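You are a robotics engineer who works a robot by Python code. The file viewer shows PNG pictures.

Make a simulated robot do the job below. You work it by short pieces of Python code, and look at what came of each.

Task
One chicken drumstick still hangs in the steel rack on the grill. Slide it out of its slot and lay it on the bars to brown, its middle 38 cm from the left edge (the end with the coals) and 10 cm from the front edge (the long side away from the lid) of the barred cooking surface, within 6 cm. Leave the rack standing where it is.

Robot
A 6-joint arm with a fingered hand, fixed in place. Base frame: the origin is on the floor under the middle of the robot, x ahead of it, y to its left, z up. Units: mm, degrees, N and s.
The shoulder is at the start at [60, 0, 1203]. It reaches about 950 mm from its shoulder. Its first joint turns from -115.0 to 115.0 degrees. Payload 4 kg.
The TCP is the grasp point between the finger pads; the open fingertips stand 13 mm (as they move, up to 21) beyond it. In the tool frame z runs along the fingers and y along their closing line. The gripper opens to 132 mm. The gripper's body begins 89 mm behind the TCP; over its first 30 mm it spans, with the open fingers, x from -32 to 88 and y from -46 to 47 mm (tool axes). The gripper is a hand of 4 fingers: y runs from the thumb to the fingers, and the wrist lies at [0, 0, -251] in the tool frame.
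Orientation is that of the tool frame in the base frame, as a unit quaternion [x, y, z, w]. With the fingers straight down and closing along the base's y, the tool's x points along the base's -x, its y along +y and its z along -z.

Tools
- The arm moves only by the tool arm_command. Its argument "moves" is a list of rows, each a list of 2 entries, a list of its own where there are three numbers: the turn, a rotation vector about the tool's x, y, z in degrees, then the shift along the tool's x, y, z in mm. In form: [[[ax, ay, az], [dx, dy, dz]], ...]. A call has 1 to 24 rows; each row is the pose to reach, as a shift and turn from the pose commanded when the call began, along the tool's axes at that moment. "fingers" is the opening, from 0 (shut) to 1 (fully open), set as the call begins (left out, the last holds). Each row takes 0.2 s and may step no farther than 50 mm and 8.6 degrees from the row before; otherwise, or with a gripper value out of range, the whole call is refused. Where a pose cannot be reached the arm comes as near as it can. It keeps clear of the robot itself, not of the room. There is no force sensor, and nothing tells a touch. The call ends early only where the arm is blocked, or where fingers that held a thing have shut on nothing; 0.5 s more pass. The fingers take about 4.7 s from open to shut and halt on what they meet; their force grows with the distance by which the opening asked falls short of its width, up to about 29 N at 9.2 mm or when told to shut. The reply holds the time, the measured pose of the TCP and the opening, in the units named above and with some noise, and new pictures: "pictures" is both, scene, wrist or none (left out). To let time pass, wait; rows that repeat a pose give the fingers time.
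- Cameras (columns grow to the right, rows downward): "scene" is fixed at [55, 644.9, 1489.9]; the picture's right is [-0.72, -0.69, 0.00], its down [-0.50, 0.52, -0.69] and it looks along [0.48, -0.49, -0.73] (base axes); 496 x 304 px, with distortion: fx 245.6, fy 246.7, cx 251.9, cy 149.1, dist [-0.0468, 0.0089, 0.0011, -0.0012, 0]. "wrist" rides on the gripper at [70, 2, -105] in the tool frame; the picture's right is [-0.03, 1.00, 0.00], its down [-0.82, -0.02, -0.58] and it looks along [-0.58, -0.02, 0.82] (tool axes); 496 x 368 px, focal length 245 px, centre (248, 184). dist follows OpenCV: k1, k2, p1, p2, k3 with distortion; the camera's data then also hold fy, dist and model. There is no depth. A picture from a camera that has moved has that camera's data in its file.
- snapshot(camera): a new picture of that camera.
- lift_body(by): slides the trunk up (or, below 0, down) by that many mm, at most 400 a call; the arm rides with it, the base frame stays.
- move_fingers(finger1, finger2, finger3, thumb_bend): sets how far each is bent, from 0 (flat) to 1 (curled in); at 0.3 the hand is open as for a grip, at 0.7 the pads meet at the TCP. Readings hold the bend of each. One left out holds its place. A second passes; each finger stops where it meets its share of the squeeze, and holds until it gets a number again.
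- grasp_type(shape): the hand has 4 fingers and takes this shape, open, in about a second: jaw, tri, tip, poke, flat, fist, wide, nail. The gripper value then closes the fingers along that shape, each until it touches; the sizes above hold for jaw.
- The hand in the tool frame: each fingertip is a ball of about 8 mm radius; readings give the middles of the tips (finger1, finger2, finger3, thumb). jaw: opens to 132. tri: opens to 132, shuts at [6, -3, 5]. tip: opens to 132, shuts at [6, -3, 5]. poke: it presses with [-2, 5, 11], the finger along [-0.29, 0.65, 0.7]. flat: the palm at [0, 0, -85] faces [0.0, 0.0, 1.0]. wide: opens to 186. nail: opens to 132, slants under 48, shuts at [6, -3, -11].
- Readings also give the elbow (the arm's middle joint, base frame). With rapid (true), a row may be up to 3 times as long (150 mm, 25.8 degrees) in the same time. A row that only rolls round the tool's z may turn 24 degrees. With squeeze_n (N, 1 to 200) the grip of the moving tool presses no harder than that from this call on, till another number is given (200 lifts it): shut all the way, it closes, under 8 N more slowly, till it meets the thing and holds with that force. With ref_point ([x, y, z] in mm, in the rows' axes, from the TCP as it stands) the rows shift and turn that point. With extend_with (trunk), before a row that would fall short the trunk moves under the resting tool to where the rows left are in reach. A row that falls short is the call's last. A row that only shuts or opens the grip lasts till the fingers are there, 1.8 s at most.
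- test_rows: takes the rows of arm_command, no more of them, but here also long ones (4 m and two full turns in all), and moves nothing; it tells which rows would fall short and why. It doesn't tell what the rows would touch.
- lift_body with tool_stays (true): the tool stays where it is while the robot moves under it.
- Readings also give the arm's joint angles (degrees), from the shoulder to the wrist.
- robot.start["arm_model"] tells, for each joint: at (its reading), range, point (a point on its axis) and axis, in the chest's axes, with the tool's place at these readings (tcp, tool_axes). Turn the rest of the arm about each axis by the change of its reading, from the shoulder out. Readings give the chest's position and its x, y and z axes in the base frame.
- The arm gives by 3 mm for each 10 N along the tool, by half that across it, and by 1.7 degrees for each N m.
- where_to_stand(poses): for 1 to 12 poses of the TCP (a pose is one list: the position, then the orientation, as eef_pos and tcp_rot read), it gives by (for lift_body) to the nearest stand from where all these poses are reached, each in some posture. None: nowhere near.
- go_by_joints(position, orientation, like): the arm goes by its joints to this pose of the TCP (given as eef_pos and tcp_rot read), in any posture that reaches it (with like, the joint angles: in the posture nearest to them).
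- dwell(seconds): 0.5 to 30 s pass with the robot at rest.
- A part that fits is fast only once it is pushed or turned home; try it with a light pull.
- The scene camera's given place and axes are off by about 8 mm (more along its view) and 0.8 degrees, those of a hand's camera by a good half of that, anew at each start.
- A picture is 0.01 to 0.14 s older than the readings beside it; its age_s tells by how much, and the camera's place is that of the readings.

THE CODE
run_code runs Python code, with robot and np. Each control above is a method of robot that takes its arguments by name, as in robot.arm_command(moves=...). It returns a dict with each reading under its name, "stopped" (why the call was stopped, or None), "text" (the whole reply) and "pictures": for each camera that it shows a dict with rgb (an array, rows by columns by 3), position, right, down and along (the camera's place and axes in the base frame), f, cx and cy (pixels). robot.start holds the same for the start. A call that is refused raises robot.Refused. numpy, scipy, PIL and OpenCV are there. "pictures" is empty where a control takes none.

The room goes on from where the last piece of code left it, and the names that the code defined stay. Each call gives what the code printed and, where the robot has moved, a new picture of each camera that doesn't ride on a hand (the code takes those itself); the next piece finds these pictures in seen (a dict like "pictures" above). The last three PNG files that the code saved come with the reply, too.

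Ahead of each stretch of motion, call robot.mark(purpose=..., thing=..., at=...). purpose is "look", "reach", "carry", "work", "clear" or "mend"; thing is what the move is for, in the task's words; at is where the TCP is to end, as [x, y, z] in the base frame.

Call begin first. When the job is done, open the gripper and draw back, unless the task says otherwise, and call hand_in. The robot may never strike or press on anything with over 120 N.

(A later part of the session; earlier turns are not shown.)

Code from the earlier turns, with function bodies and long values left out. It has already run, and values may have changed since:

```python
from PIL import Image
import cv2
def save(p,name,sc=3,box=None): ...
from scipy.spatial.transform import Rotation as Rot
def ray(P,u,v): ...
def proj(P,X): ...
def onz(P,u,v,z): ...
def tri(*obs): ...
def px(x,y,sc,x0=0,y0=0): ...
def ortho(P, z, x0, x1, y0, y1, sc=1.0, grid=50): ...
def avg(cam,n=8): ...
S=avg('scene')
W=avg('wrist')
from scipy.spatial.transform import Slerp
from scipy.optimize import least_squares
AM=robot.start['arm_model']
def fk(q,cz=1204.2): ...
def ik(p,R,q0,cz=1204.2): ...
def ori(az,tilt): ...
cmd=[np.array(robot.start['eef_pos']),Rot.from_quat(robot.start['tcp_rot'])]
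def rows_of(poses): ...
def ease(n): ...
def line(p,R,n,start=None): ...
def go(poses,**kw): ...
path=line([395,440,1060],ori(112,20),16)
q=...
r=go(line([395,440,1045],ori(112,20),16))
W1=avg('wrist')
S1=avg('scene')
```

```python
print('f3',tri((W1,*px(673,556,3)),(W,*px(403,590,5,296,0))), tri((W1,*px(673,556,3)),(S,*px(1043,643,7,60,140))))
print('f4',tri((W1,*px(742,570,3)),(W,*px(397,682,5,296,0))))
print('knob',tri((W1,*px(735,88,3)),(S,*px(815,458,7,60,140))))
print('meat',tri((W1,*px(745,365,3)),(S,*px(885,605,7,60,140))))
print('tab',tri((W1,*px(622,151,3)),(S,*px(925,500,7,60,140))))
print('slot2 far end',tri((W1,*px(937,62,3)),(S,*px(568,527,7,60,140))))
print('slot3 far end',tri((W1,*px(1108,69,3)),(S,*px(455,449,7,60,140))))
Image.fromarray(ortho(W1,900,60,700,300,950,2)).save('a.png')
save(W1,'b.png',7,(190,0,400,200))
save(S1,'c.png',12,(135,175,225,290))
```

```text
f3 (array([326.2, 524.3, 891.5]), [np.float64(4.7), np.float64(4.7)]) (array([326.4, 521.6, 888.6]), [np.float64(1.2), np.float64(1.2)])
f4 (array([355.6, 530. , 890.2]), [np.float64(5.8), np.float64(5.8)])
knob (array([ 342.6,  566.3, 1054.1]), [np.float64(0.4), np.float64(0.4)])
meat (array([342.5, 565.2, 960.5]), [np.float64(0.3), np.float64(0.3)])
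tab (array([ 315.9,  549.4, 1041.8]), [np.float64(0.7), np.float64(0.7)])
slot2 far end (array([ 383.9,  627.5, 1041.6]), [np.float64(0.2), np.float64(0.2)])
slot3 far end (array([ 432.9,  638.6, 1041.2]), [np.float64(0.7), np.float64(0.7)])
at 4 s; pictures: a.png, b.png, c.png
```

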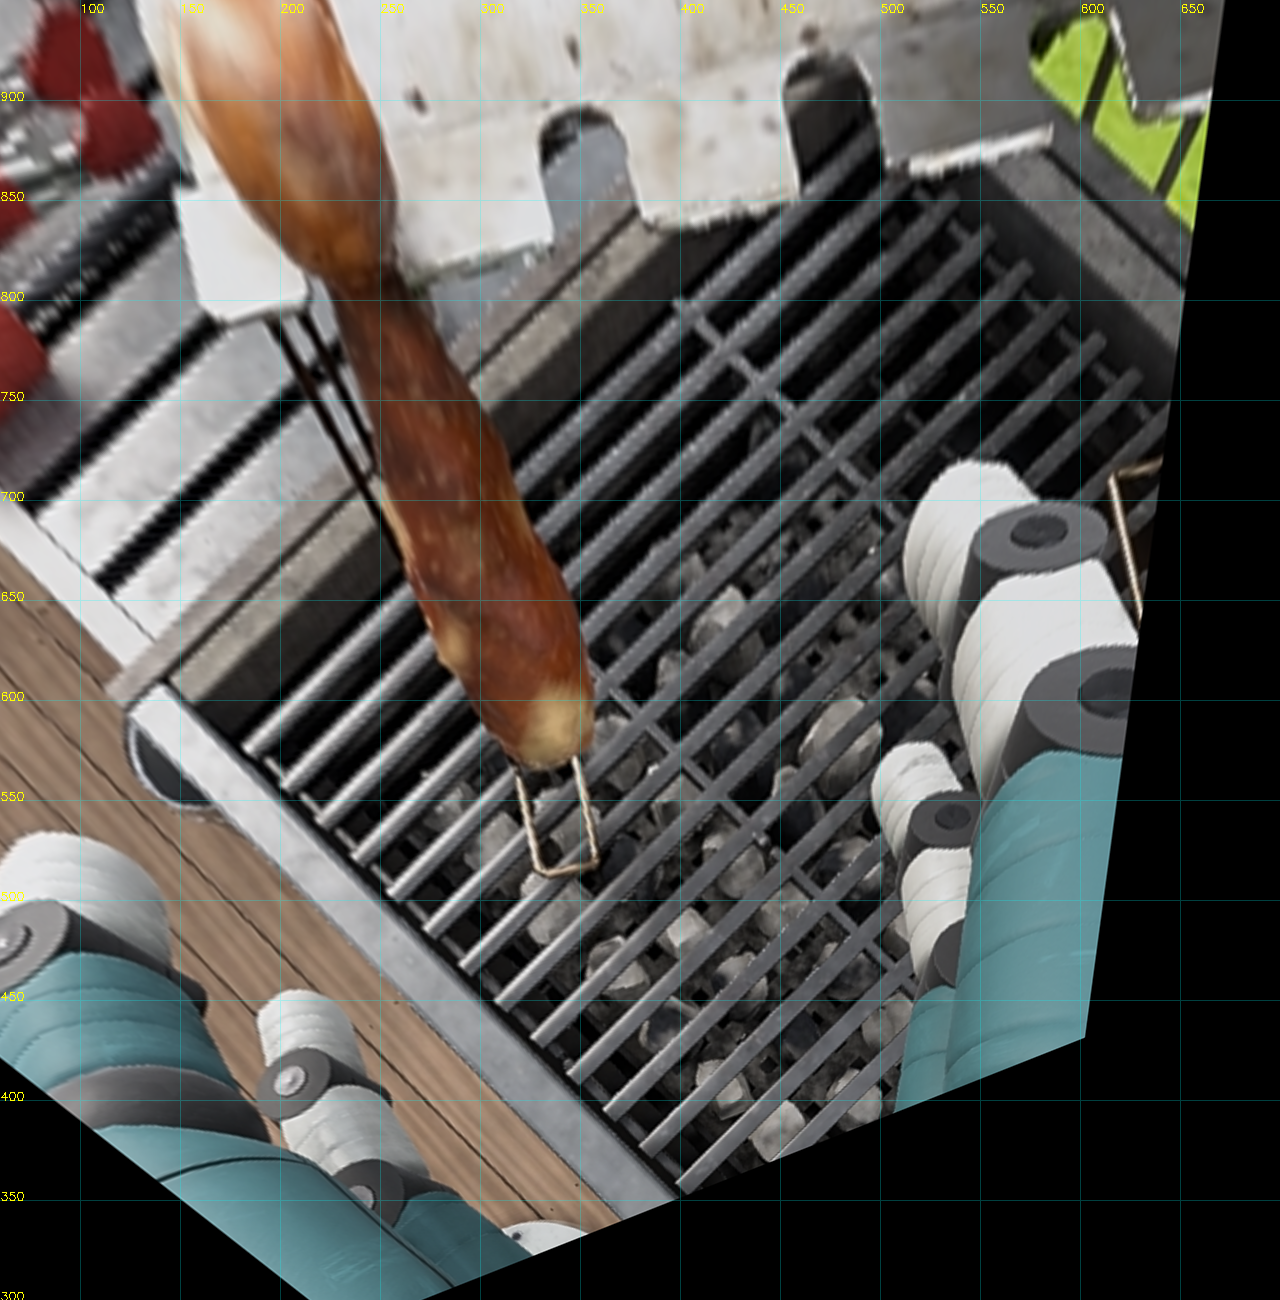

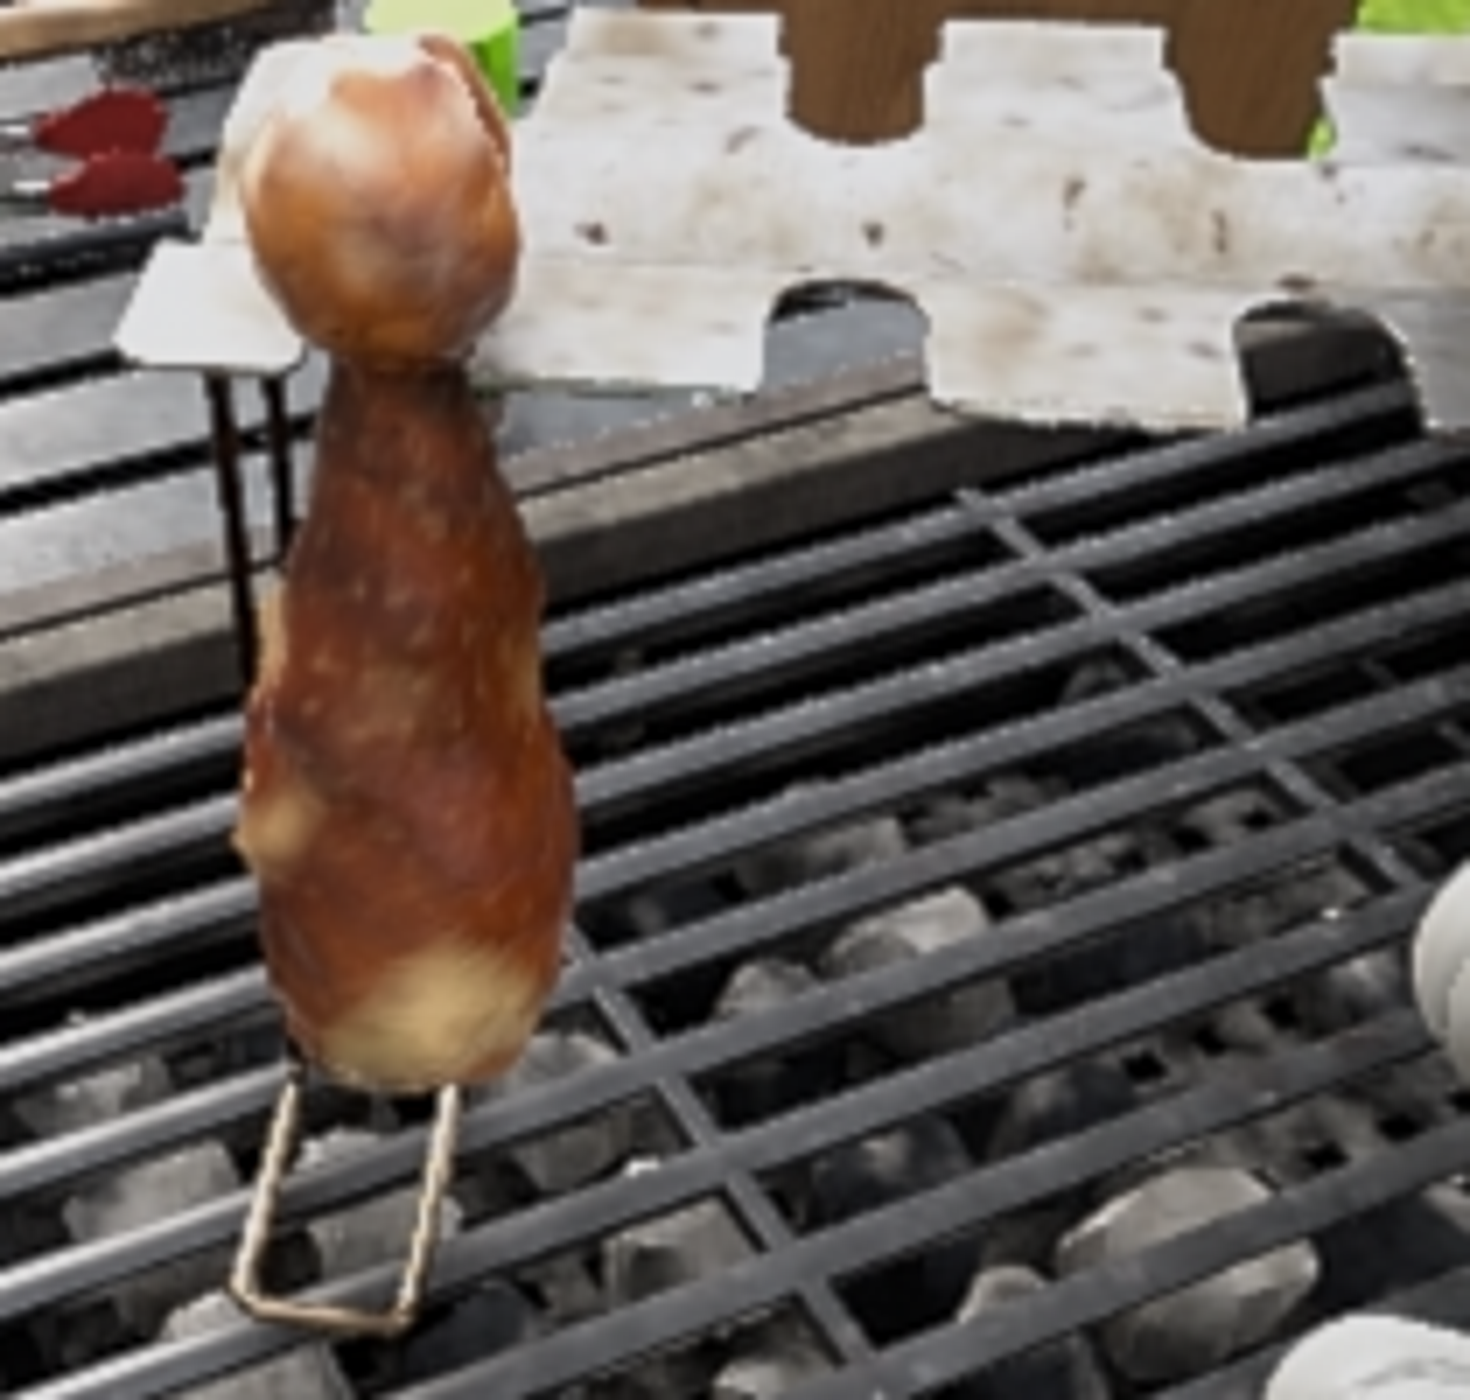

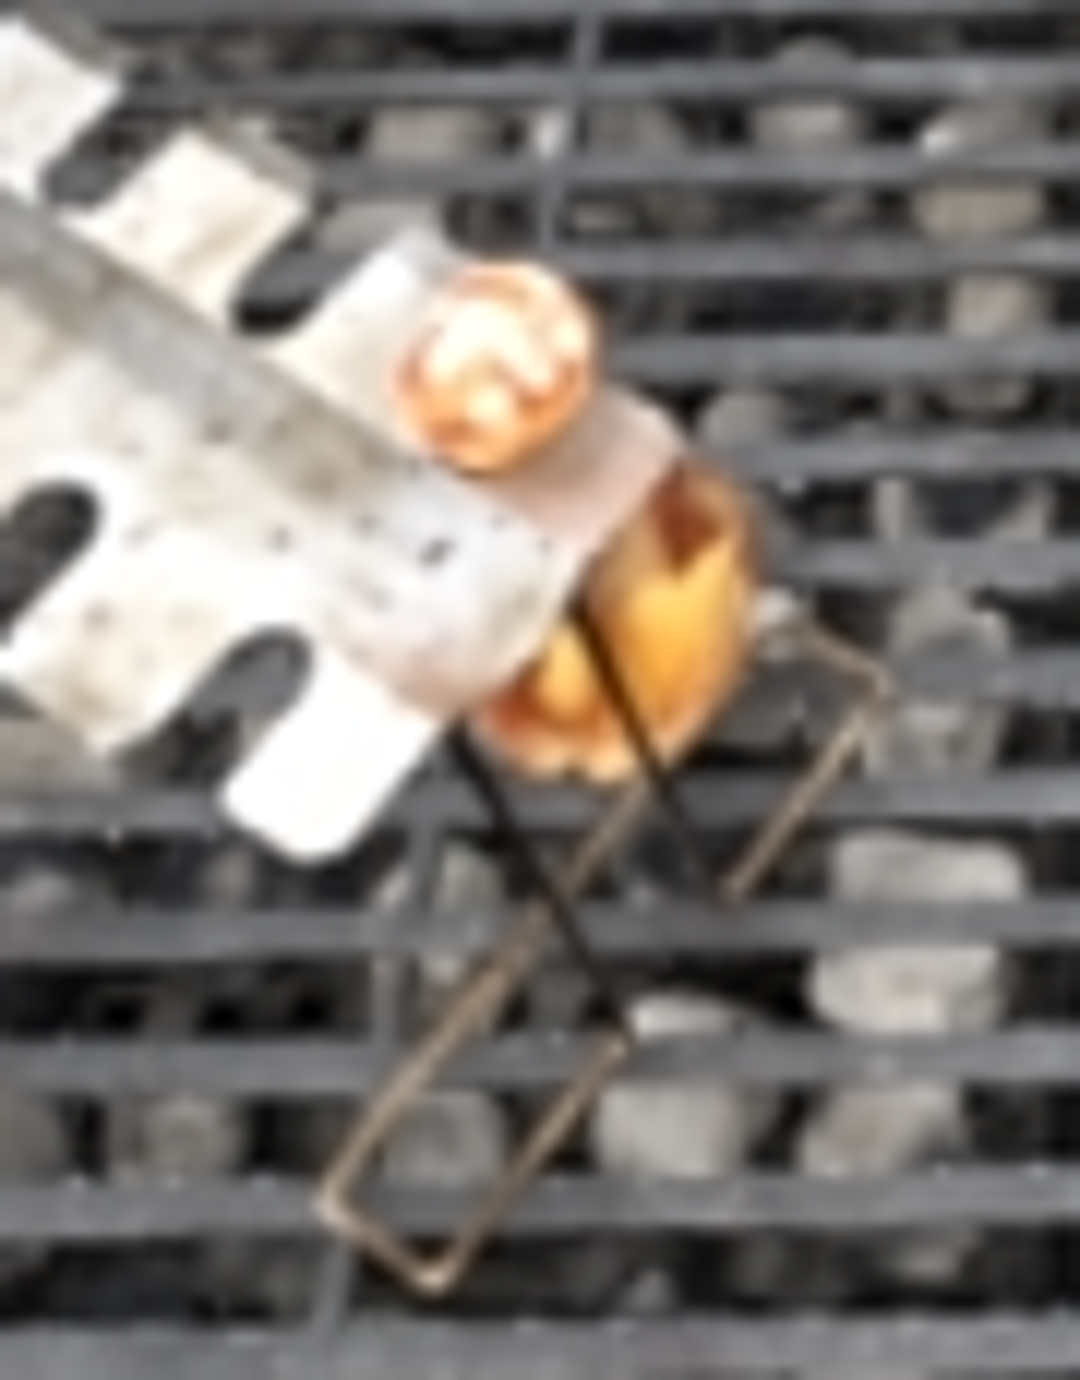

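```python
TIPS=np.array(r['fingertips'])
def tp(r): return np.array(r['eef_pos']),Rot.from_quat(r['tcp_rot'])
T0=tp(robot.start);T1=tp(r)
def draw(P,pts,rad,sc,box=None,name='a.png'):
    im=Image.fromarray(P['rgb']);x0=y0=0
    if box: im=im.crop(box);x0,y0=box[:2]
    im=np.array(im.resize((im.width*sc,im.height*sc),Image.BICUBIC))
    for X in pts:
        d=X-P['position'];d/=np.linalg.norm(d);a=np.cross(d,[0.3,0.1,1]);a/=np.linalg.norm(a);b=np.cross(d,a)
        t=np.linspace(0,6.283,40);c=proj(P,X+rad*(np.outer(np.cos(t),a)+np.outer(np.sin(t),b)))
        c=((c-[x0,y0]+.5)*sc-.5).round().astype(np.int32);cv2.polylines(im,[c],True,(255,0,0),1)
    Image.fromarray(im).save(name)
draw(W1,T1[0]+T1[1].apply(TIPS),8,3,(0,90,496,260),'a.png')
draw(S1,T1[0]+T1[1].apply(TIPS),8,10,(165,100,265,190),'b.png')
draw(S,T0[0]+T0[1].apply(TIPS),8,10,(230,90,330,180),'c.png')
```

```text
at 4 s; pictures: a.png, b.png, c.png
```

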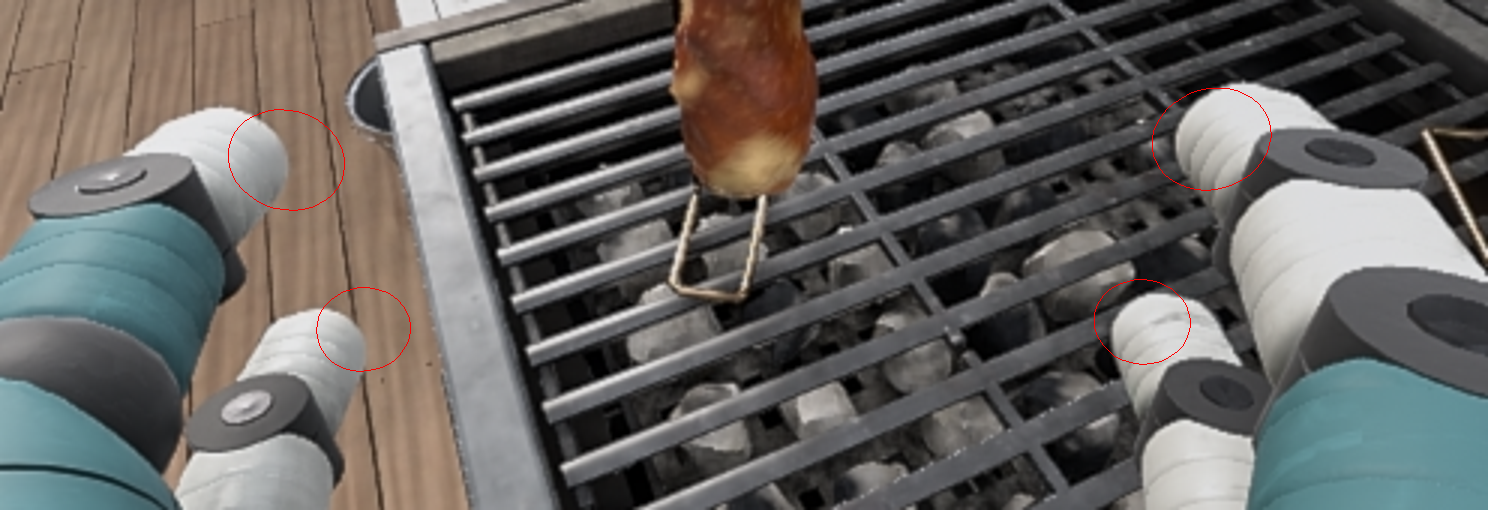

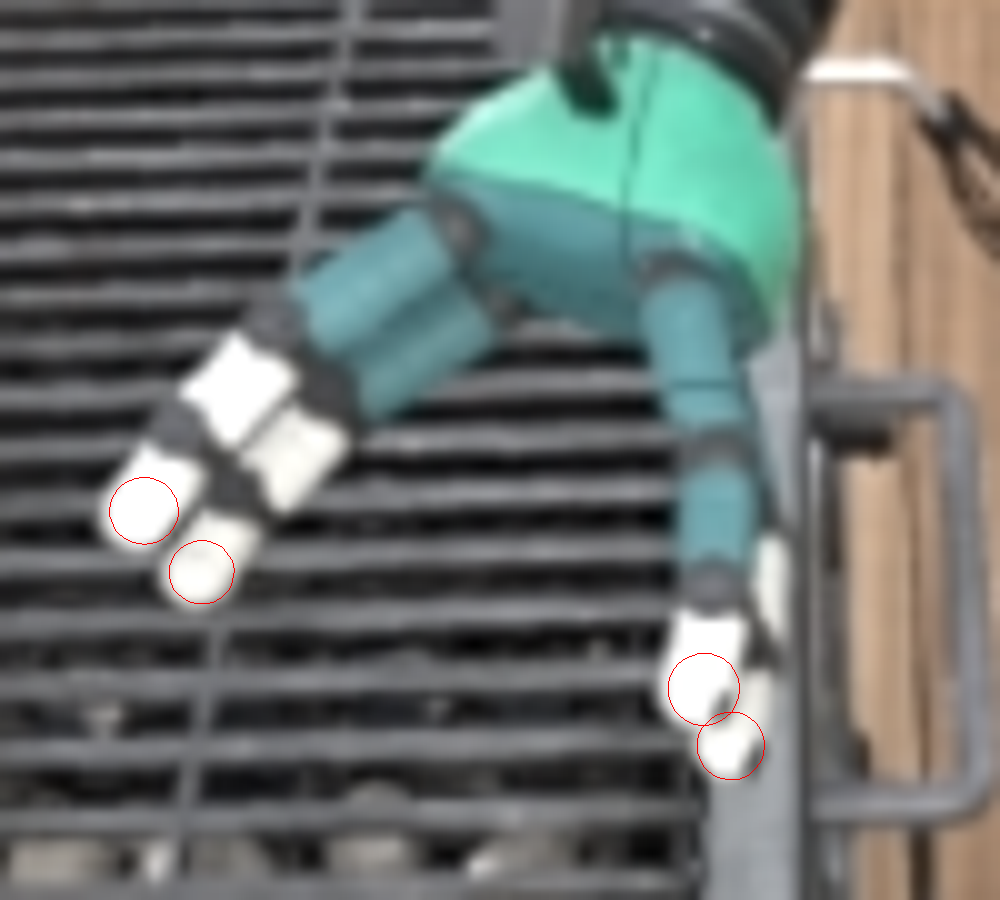

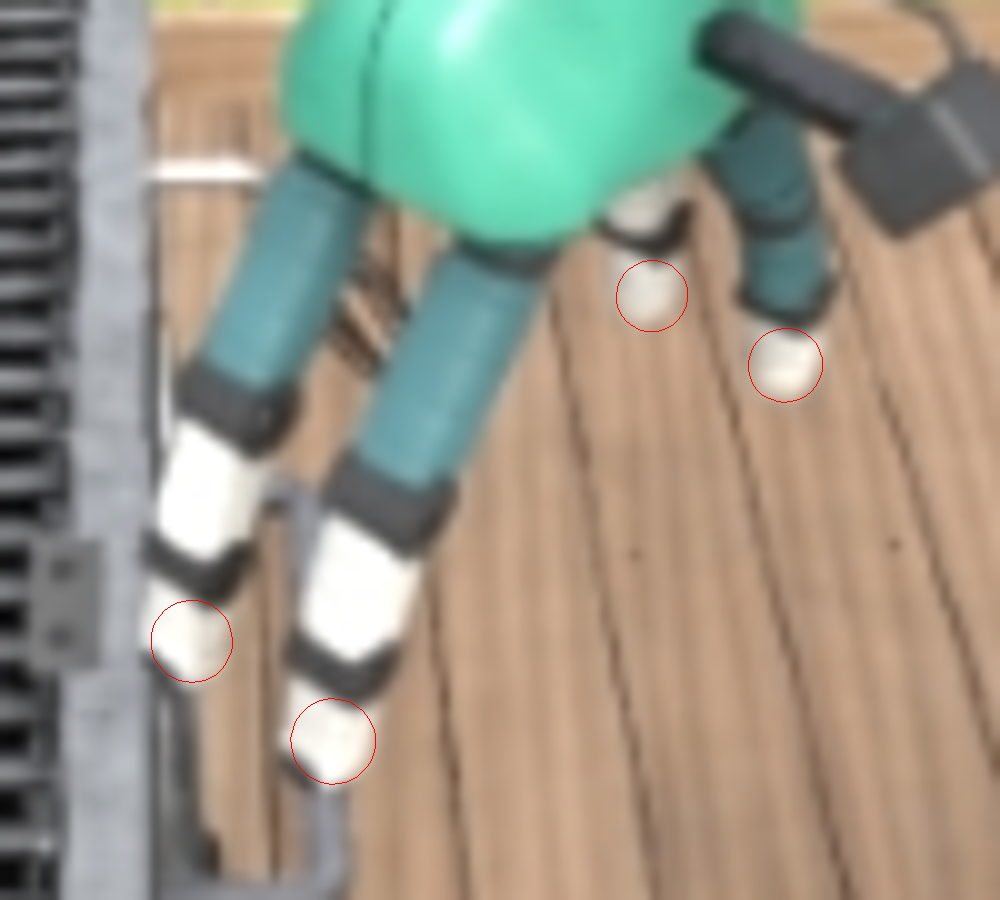

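```python
def adj(P,x):
    A=np.stack([P['right'],P['down'],P['along']],1);U,_,Vt=np.linalg.svd(A);A=U@Vt
    B=A@Rot.from_rotvec(np.radians(x[3:6])).as_matrix()
    Q=dict(P);Q['position']=P['position']+A@x[:3];Q['right'],Q['down'],Q['along']=B.T;return Q
w5=lambda x,y:('W',*px(x,y,5,296,0)); s12=lambda x,y:('S',*px(x,y,12,135,175)); w7=lambda x,y:('W1',*px(x,y,7,190,0)); w3=lambda x,y:('W1',*px(x,y,3))
w5b=lambda x,y:('W',*px(x,y,5,80,170)); s10=lambda x,y:('S',*px(x,y,10,230,90)); s6=lambda x,y:('S',*px(x,y,6,90,30)); s7=lambda x,y:('S',*px(x,y,7,60,140))
PTS={'f3':[w5(403,590),s12(888,688),w7(238,1297)],'f4':[w5(397,682),w7(402,1328)],'f2':[w5(933,478),s12(435,1283)],'f1':[w5(912,572),s12(325,1205)],
'legA':[w5(597,548),s12(732,893)],'legB':[w5(728,517),s12(625,1043)],'bolt1':[w5b(716,156),s10(62,641)],'bolt2':[w5b(663,203),s10(64,568)],
'x1':[w5b(355,792),s6(693,272)],'x2':[w5b(583,880),s6(485,278)],'ff':[w3(1426,404),s7(140,487)],
'knob':[w7(382,205),s12(497,365)],'tab':[w7(113,348),s12(692,445)],'s2':[w7(855,143),s12(85,487)],'s3':[w7(1250,160),s7(458,450)],'n2':[w7(850,283),s12(250,337)]}
CAM={'S':S,'W':W,'W1':W1}
OUT={3:[(289,162),(228,107),(272,122),(275,205)],2:[(366,345),(325,308),(353,318)],0:[(1175,138),(1243,83),(1195,102),(1188,178)],1:[(1112,335),(1158,293),(1125,303)]}
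STIP=[(T1,0,px(140,513,10,165,100)),(T1,1,px(198,573,10,165,100)),(T1,3,px(700,692,10,165,100)),(T1,2,px(728,742,10,165,100)),(T0,1,px(188,640,10,230,90)),(T0,0,px(330,742,10,230,90)),(T0,2,px(648,293,10,230,90)),(T0,3,px(783,362,10,230,90))]
ENDS=[(455,373),(465,406),(476,443),(487,483),(500,526),(514,573),(529,624),(546,680),(565,742),(586,812),(609,890),(635,980),(665,1082)]
BARS=[(k,w3(*e)) for k,e in enumerate(ENDS)]+[(k,w5(*e)) for k,e in [(6,(270,455)),(5,(358,378)),(4,(452,297)),(3,(550,208)),(2,(657,112)),(1,(775,18)),(0,(940,10)),(7,(190,525)),(8,(115,592)),(9,(42,655))]]
BARS+=[(k,s12(1000,y)) for k,y in [(1,1352),(2,1203),(3,1062),(4,927),(5,797),(6,677),(7,562),(8,455),(9,352),(10,255),(11,165),(12,75)]]
def ba():
    names=list(PTS);X0=[tri(*[(CAM[c],u,v) for c,u,v in PTS[n]])[0] for n in names]
    def f(x):
        C={k:adj(P,x[:6] if k[0]=='S' else x[6:12]) for k,P in CAM.items()};res=[x[:6]/[5,5,8,.5,.5,.5],x[6:12]/[3,3,6,.35,.35,.35]]
        for i,n in enumerate(names):
            for c,u,v in PTS[n]: res.append((proj(C[c],x[16+3*i:19+3*i])[0]-[u,v])/.6)
        for i,ps in OUT.items():
            X=T1[0]+T1[1].apply(TIPS[i])
            for p in ps:
                o,d=ray(C['W1'],*px(*p,3,0,90));res.append([(np.linalg.norm(np.cross(X-o,d))-8)/1.5])
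        for T,i,uv in STIP: res.append((proj(C['S'],T[0]+T[1].apply(TIPS[i]))[0]-uv)/.7)
        zg,th,u0,pit=x[12:16];eu=np.array([np.cos(np.radians(th)),np.sin(np.radians(th)),0])
        for k,(c,u,v) in BARS: res.append([((onz(C[c],u,v,zg)-[300,500,0])@eu-u0-k*pit)/1.5])
        res.append([(th+45)/1.])
        for n in ['f1','f2','f3','f4','legA','legB','ff']: res.append([(x[16+3*names.index(n)+2]-zg-2)/1.])
        return np.concatenate(res)
    o=least_squares(f,np.r_[np.zeros(12),895,-45,-145,26,np.ravel(X0)],loss='soft_l1');x=o.x
    print('rms',np.sqrt(np.mean(o.fun**2)).round(2),'S',x[:6].round(2),'W',x[6:12].round(2),'grate',x[12:16].round(2))
    for i,n in enumerate(names): print(n,x[16+3*i:19+3*i].round(1))
    return x
X=ba();cS,cW=X[:6],X[6:12]
W1c=adj(W1,cW);Sc=adj(S1,cS)
print([onz(W1c,*px(*e,3),X[12]).round(1)[:2].tolist() for e in ENDS])
print('meat',tri((W1c,*px(745,365,3)),(Sc,*px(885,605,7,60,140))))
```

```text
rms 0.83 S [-0.7  -0.7  -0.76 -0.11  0.12  0.03] W [ 2.56 -1.26 10.78  0.65 -0.3  -0.29] grate [ 886.97  -44.17 -154.06   26.44]
f3 [325.  525.1 889.2]
f4 [353.9 530.9 888.5]
f2 [296.1 658.9 889.2]
f1 [322.2 666.1 889.4]
legA [313.6 575.  889.4]
legB [305.6 607.8 889.4]
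bolt1 [464.7 294.3 898.6]
bolt2 [483.9 274.1 901.4]
x1 [933.3  47.5 890.6]
x2 [1049.5  162.5  889.4]
ff [616.3 729.1 888.8]
knob [ 343.3  565.8 1052. ]
tab [ 316.1  550.1 1039.8]
s2 [ 382.6  626.5 1040.2]
s3 [ 429.7  637.8 1039.8]
n2 [ 390.3  591.8 1039.4]
[[172.3, 590.7], [191.0, 572.2], [210.3, 553.0], [229.1, 533.8], [248.1, 515.0], [267.0, 496.3], [285.6, 477.8], [304.3, 459.4], [323.0, 441.0], [341.8, 422.4], [360.4, 403.8], [379.2, 384.8], [398.0, 366.1]]
meat (array([342.3, 566. , 961.4]), [np.float64(1.2), np.float64(1.2)])
at 4 s; pictures: none, as the robot has not moved
```

```python
for a,b in [((575,8),(588,686)),((780,14),(515,632)),((940,18),(468,594)),((1163,28),(400,546)),((760,392),(775,378)),((925,408),(705,345)),((1247,432),(655,308))]:
    print('lip',tri((W1c,*w7(*a)[1:]),(Sc,*s7(*b)[1:])))
def onplane(P,u,v,p0,n):
    o,d=ray(P,u,v);return o+d*((np.array(p0)-o)@n)/(d@n)
h=np.array([np.cos(np.radians(112)),np.sin(np.radians(112)),0])
for y,l,rr in [(38,380,420),(215,243,520),(300,275,505),(372,330,467),(450,312,497),(570,285,540),(700,252,547),(800,240,575),(900,258,573),(1000,272,552),(1060,298,520),(1092,390,420)]:
    a=onplane(W1c,*w7(l,y)[1:],[343,566,0],h);b=onplane(W1c,*w7(rr,y)[1:],[343,566,0],h);print(((a+b)/2).round(1),np.linalg.norm(a-b).round(1))
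q=np.array(r['joint angles'])
for p,R in [([372,503,985],ori(115,15)),([346,559,970],ori(115,15)),([362,490,975],ori(115,15)),([485,380,920],ori(115,105)),([485,380,920],ori(45,105))]:
    q,e=ik(np.array(p),R,q);print(p,q.round(),round(e,1))
Image.fromarray(ortho(Sc,1040,280,680,520,740,3,20)).save('c.png')
Image.fromarray(ortho(W1c,1040,290,540,520,700,5,20)).save('b.png')
```

```text
lip (array([ 336.8,  648.2, 1042.9]), [np.float64(0.9), np.float64(0.9)])
lip (array([ 364.5,  654.4, 1043.1]), [np.float64(0.5), np.float64(0.5)])
lip (array([ 385. ,  658.3, 1043.1]), [np.float64(1.0), np.float64(1.0)])
lip (array([ 413.4,  665.1, 1042.6]), [np.float64(1.0), np.float64(1.0)])
lip (array([ 386.3,  557.7, 1041.4]), [np.float64(2.6), np.float64(2.6)])
lip (array([ 406.3,  565.1, 1042.2]), [np.float64(2.1), np.float64(2.1)])
lip (array([ 435.4,  569.1, 1040.8]), [np.float64(1.2), np.float64(1.2)])
[ 345.3  566.9 1067.2] 4.0
[ 342.9  566.  1050.8] 30.1
[ 343.5  566.2 1041.9] 26.0
[ 344.2  566.5 1033.9] 16.0
[ 344.5  566.6 1024.5] 22.4
[ 345.1  566.8 1008.7] 32.9
[342.9 566.  989.2] 40.8
[343.5 566.2 972. ] 49.0
[344.2 566.5 952.8] 49.0
[343.1 566.  931. ] 46.5
[342.3 565.7 916.5] 38.4
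[341.4 565.4 908.3] 5.3
[372, 503, 985] [-34.  67.   0.  95.  94.  73. -71.] 0.0
[346, 559, 970] [-41.  70.  -0.  90. 100.  70. -70.] 0.0
[362, 490, 975] [-34.  67.  -0.  98.  95.  73. -75.] 0.0
[485, 380, 920] [ -48.   62.   -0.   76.  162.  -50. -145.] 0.0
[485, 380, 920] [-42.  68.   0.  60. 179. -67. -92.] 0.0
at 4 s; pictures: c.png, b.png
```

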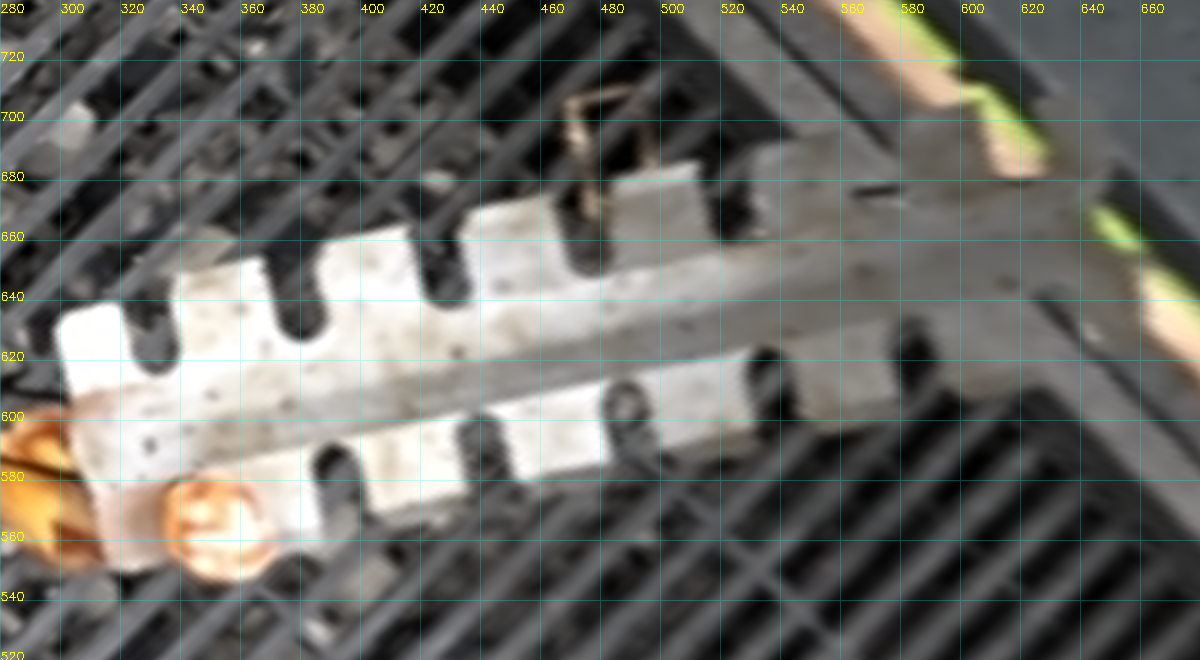

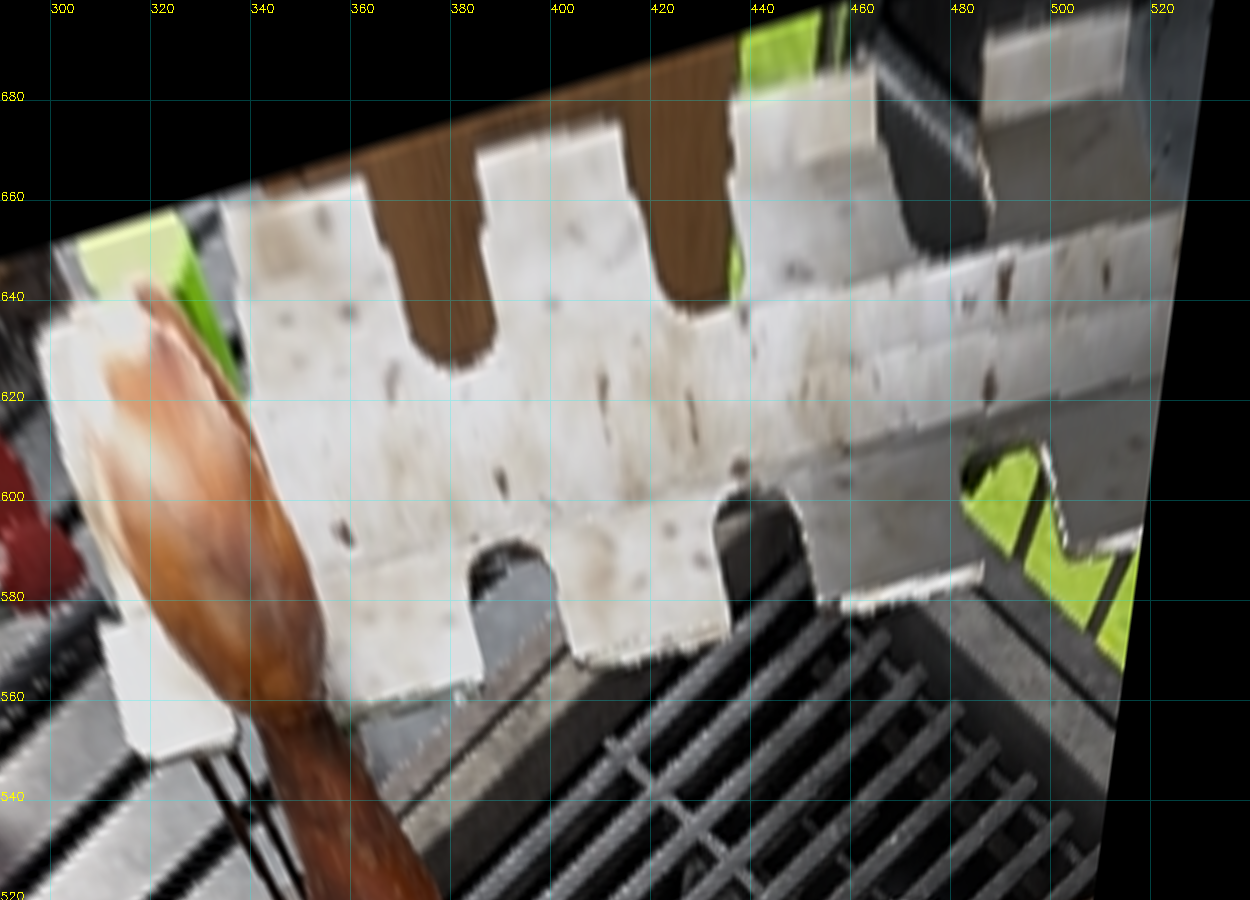

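```python
RG=ori(113,15)
robot.mark(purpose='reach',thing='chicken drumstick',at=[367,510,968])
def bez(P,R,n):
    P=[cmd[0]]+[np.array(p,float) for p in P];sl=Slerp([0,1],Rot.concatenate([cmd[1],R]));out=[]
    for s in ease(n):
        Q=P
        while len(Q)>1: Q=[a*(1-s)+b*s for a,b in zip(Q,Q[1:])]
        out.append((Q[0],sl(min(s,1))))
    return out
r=go(bez([[383,470,982],[367,510,968]],RG,8),fingers=0.62)
T2=tp(r);W2=avg('wrist');S2=avg('scene');W2c=adj(W2,cW)
draw(W2c,list(T2[0]+T2[1].apply(r['fingertips']))+[np.array([343.5,566,z]) for z in (945,962,979)],8,3,None,'a.png')
save(S2,'b.png',9,(135,150,265,290))
```

```text
clock: 5.8
eef_pos: [367.5, 510.3, 968.5]
tcp_rot: [0.439, 0.661, 0.338, -0.506]
opening: 81.0
shape: jaw
bend: [0.45, 0.45, 0.45, 0.46]
fingertips: [[17.6, 47.4, 4.9], [-18.0, 48.3, 5.4], [-18.6, -48.5, 4.7], [18.0, -48.2, 5.7]]
joint angles: [-35.5, 68.3, 0.0, 95.9, 98.0, 72.1, -73.8]
elbow: [367.0, 217.3, 1313.7]
joints allow a turn about the tool's z of: [240.0, -90.0]
trunk travel left (down, up): [-910.0, 80.0]
chest position: [0.2, 0.4, 1204.2]
chest axes: [[1.0, 0.0, 0.0], [0.0, 1.0, 0.0001], [0.0, -0.0001, 1.0]]
stopped None err [0.5 0.3 0.5] 0.33
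at 6 s; pictures: scene, a.png, b.png
```

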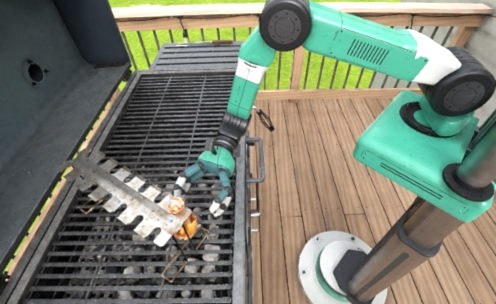

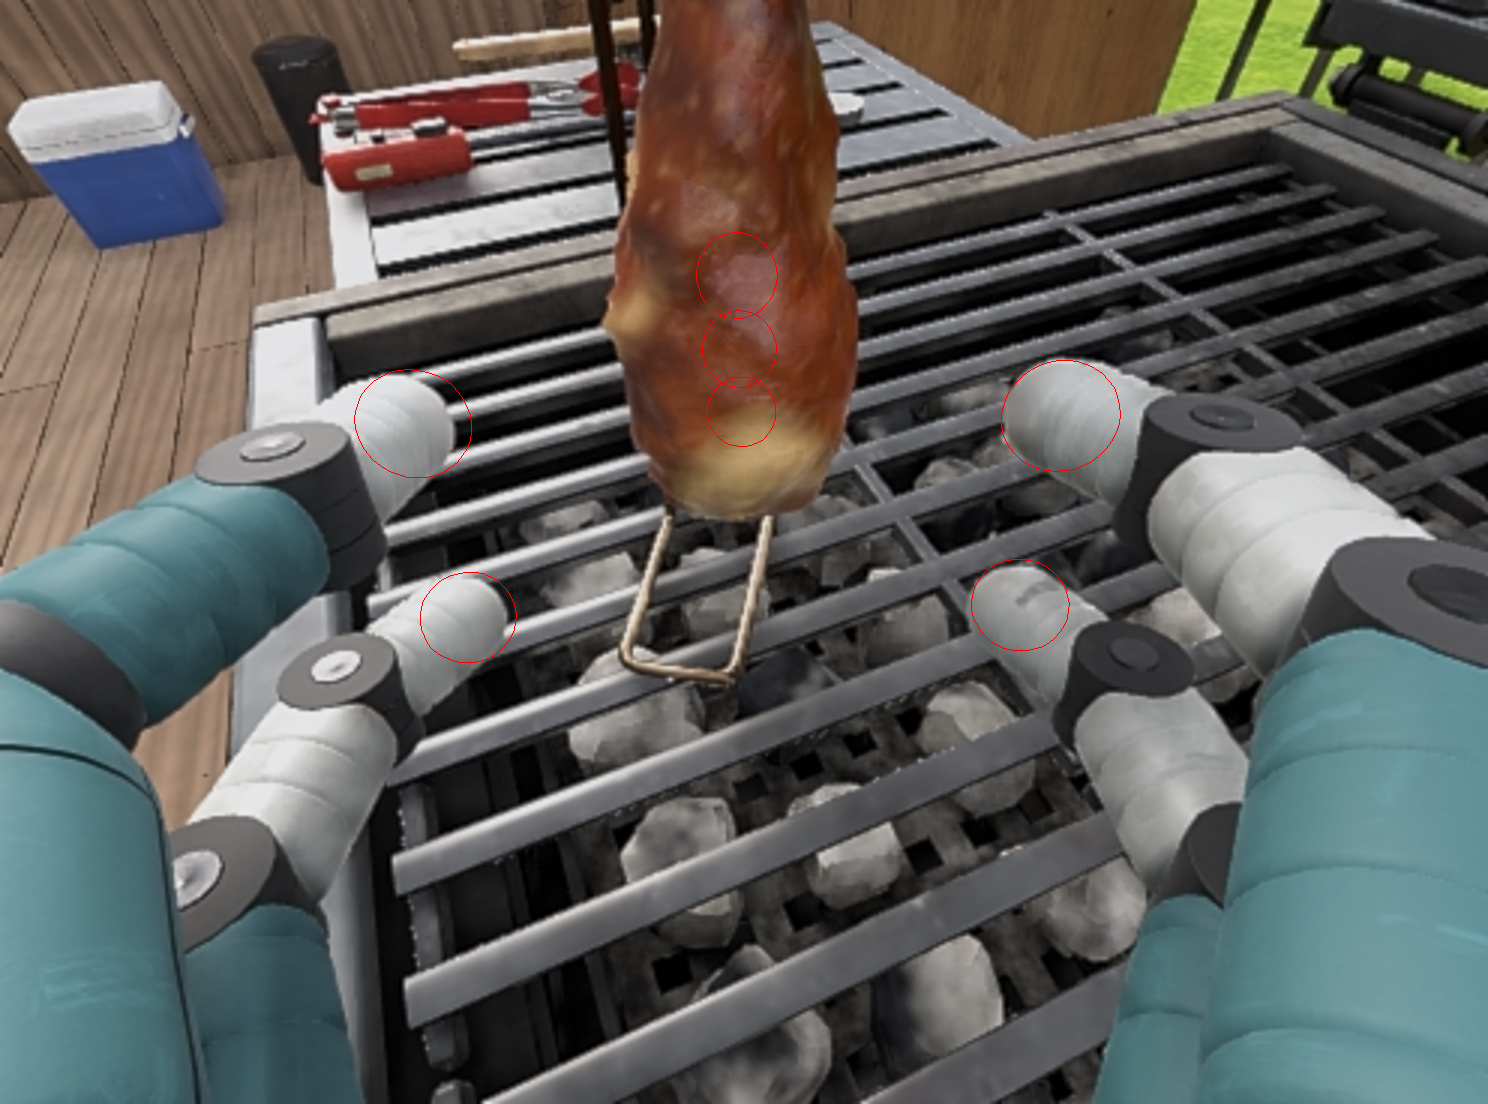

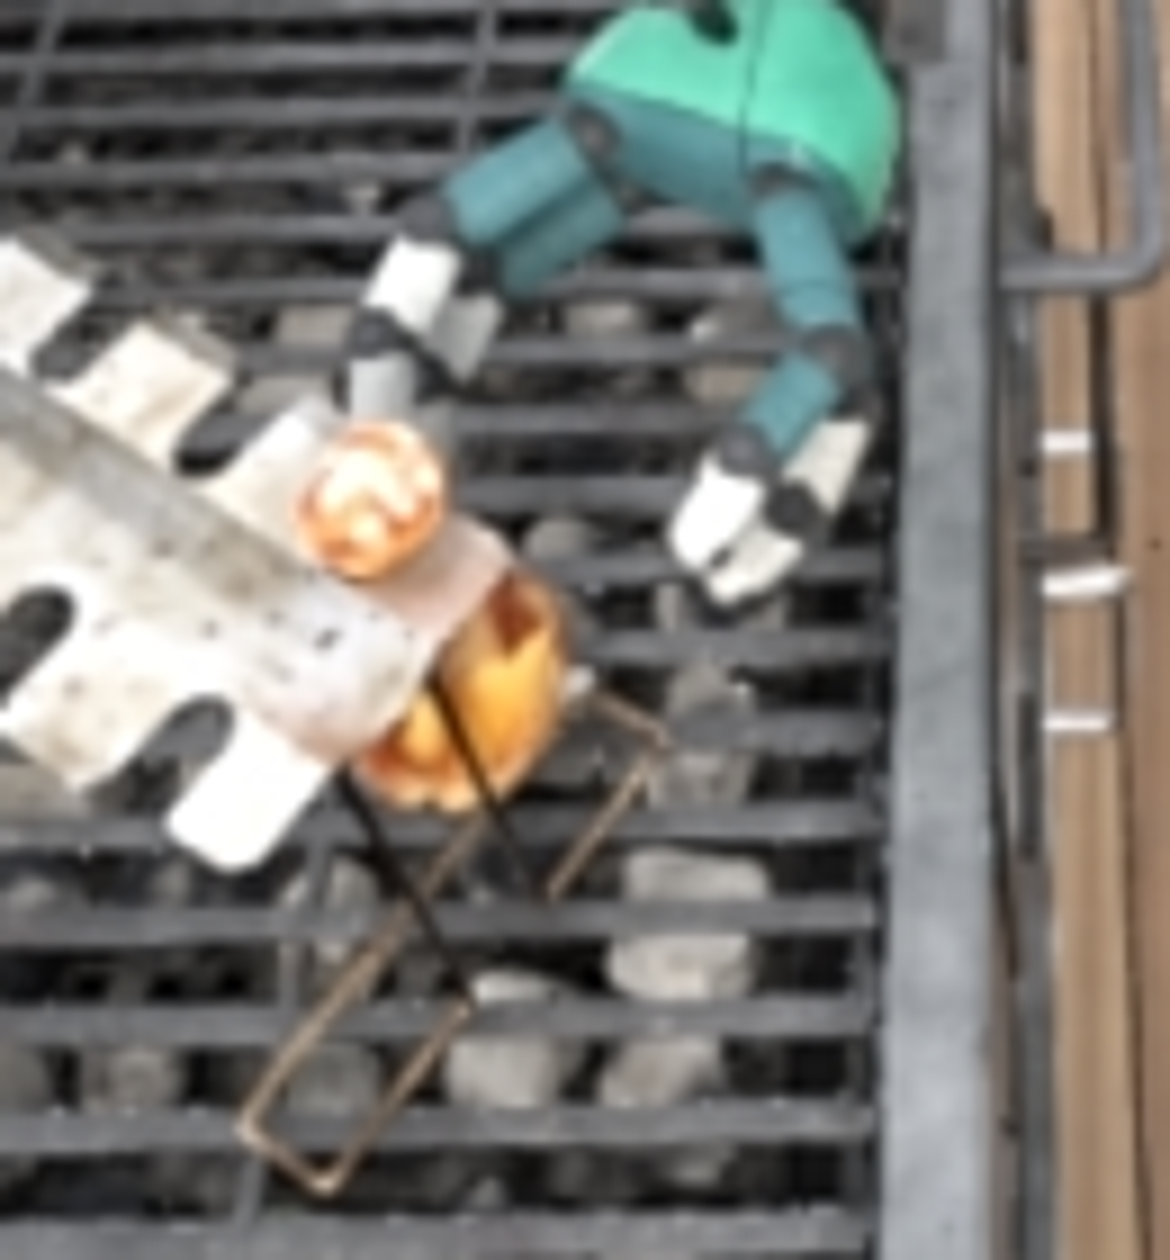

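```python
CAM['W2']=W2;v3=lambda x,y:('W2',*px(x,y,3))
PTS['f3'].append(v3(623,661));PTS['f4'].append(v3(735,680))
PTS['bump']=[w7(234,843),v3(603,326)];PTS['x3']=[w7(960,492),v3(1047,213)]
BARS+=[(k,v3(*e)) for k,e in [(7,(396,875)),(8,(409,1003)),(6,(392,770))]]
X=ba();cS,cW=X[:6],X[6:12];Sc=adj(S1,cS);W2c=adj(W2,cW)
m,e=tri((W2c,*px(738,350,3)),(Sc,*px(885,605,7,60,140)));print(m,e)
assert np.linalg.norm(m[:2]-[343,566])<3
G=np.array([344.8,562.3,963])
robot.mark(purpose='reach',thing='chicken drumstick',at=G.tolist())
r=go(line(G,RG,6))
r=go([(G,RG)]*2,fingers=0,squeeze_n=12)
T3=tp(r);W3=avg('wrist');S3=avg('scene')
save(W3,'a.png',3);save(S3,'b.png',9,(135,150,265,290))
```

```text
rms 0.85 S [-0.38  0.81  0.62  0.05  0.08 -0.01] W [ 2.34 -2.75 11.76  0.3  -0.24 -0.43] grate [ 886.62  -44.44 -152.38   26.34]
f3 [325.7 524.1 888.8]
f4 [354.8 530.5 888. ]
f2 [296.5 657.8 888.8]
f1 [322.4 665.1 889.1]
legA [314.1 574.2 889.1]
legB [306.  606.9 889.1]
bolt1 [464.1 295.  901.1]
bolt2 [483.1 274.9 904.1]
x1 [925.1  53.2 898.3]
x2 [1040.2  166.8  897.3]
ff [615.6 729.2 888.4]
knob [ 343.2  565.2 1051.5]
tab [ 316.3  549.6 1039.4]
s2 [ 382.1  625.7 1039.6]
s3 [ 428.8  637.  1039.3]
n2 [ 389.8  591.  1039.1]
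bump [329.  539.2 980.8]
x3 [391.5 821.8 886.7]
[342.2 565.3 961.6] [np.float64(1.2), np.float64(1.2)]
clock: 7.5
eef_pos: [344.6, 561.7, 963.7]
tcp_rot: [0.439, 0.661, 0.337, -0.506]
opening: 80.9
shape: jaw
bend: [0.45, 0.45, 0.45, 0.46]
fingertips: [[18.3, 48.8, 5.4], [-19.1, 49.4, 4.6], [-18.5, -49.0, 4.7], [18.0, -48.2, 5.7]]
joint angles: [-41.7, 69.9, 0.0, 91.8, 103.2, 69.8, -71.6]
elbow: [342.0, 252.9, 1299.1]
joints allow a turn about the tool's z of: [240.0, -100.0]
trunk travel left (down, up): [-910.0, 80.0]
chest position: [0.2, 0.5, 1204.2]
chest axes: [[1.0, 0.0, 0.0], [0.0, 1.0, 0.0], [0.0, 0.0, 1.0]]
stopped None err [-0.2 -0.6  0.7] 0.26
clock: 10.5
eef_pos: [344.4, 561.8, 963.7]
tcp_rot: [0.439, 0.661, 0.338, -0.506]
opening: 35.3
shape: jaw
bend: [0.6, 0.59, 0.59, 0.6]
fingertips: [[18.5, 25.4, 4.9], [-17.8, 26.2, 5.4], [-17.4, -25.7, 4.7], [18.1, -23.4, 5.1]]
joint angles: [-41.7, 69.9, 0.0, 91.8, 103.2, 69.8, -71.7]
elbow: [342.0, 252.9, 1299.1]
joints allow a turn about the tool's z of: [240.0, -100.0]
trunk travel left (down, up): [-910.0, 80.0]
chest position: [0.2, 0.6, 1204.2]
chest axes: [[1.0, 0.0, 0.0], [0.0, 1.0, -0.0001], [0.0, 0.0001, 1.0]]
stopped None err [-0.4 -0.5  0.7] 0.33
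at 10 s; pictures: scene, a.png, b.png
```

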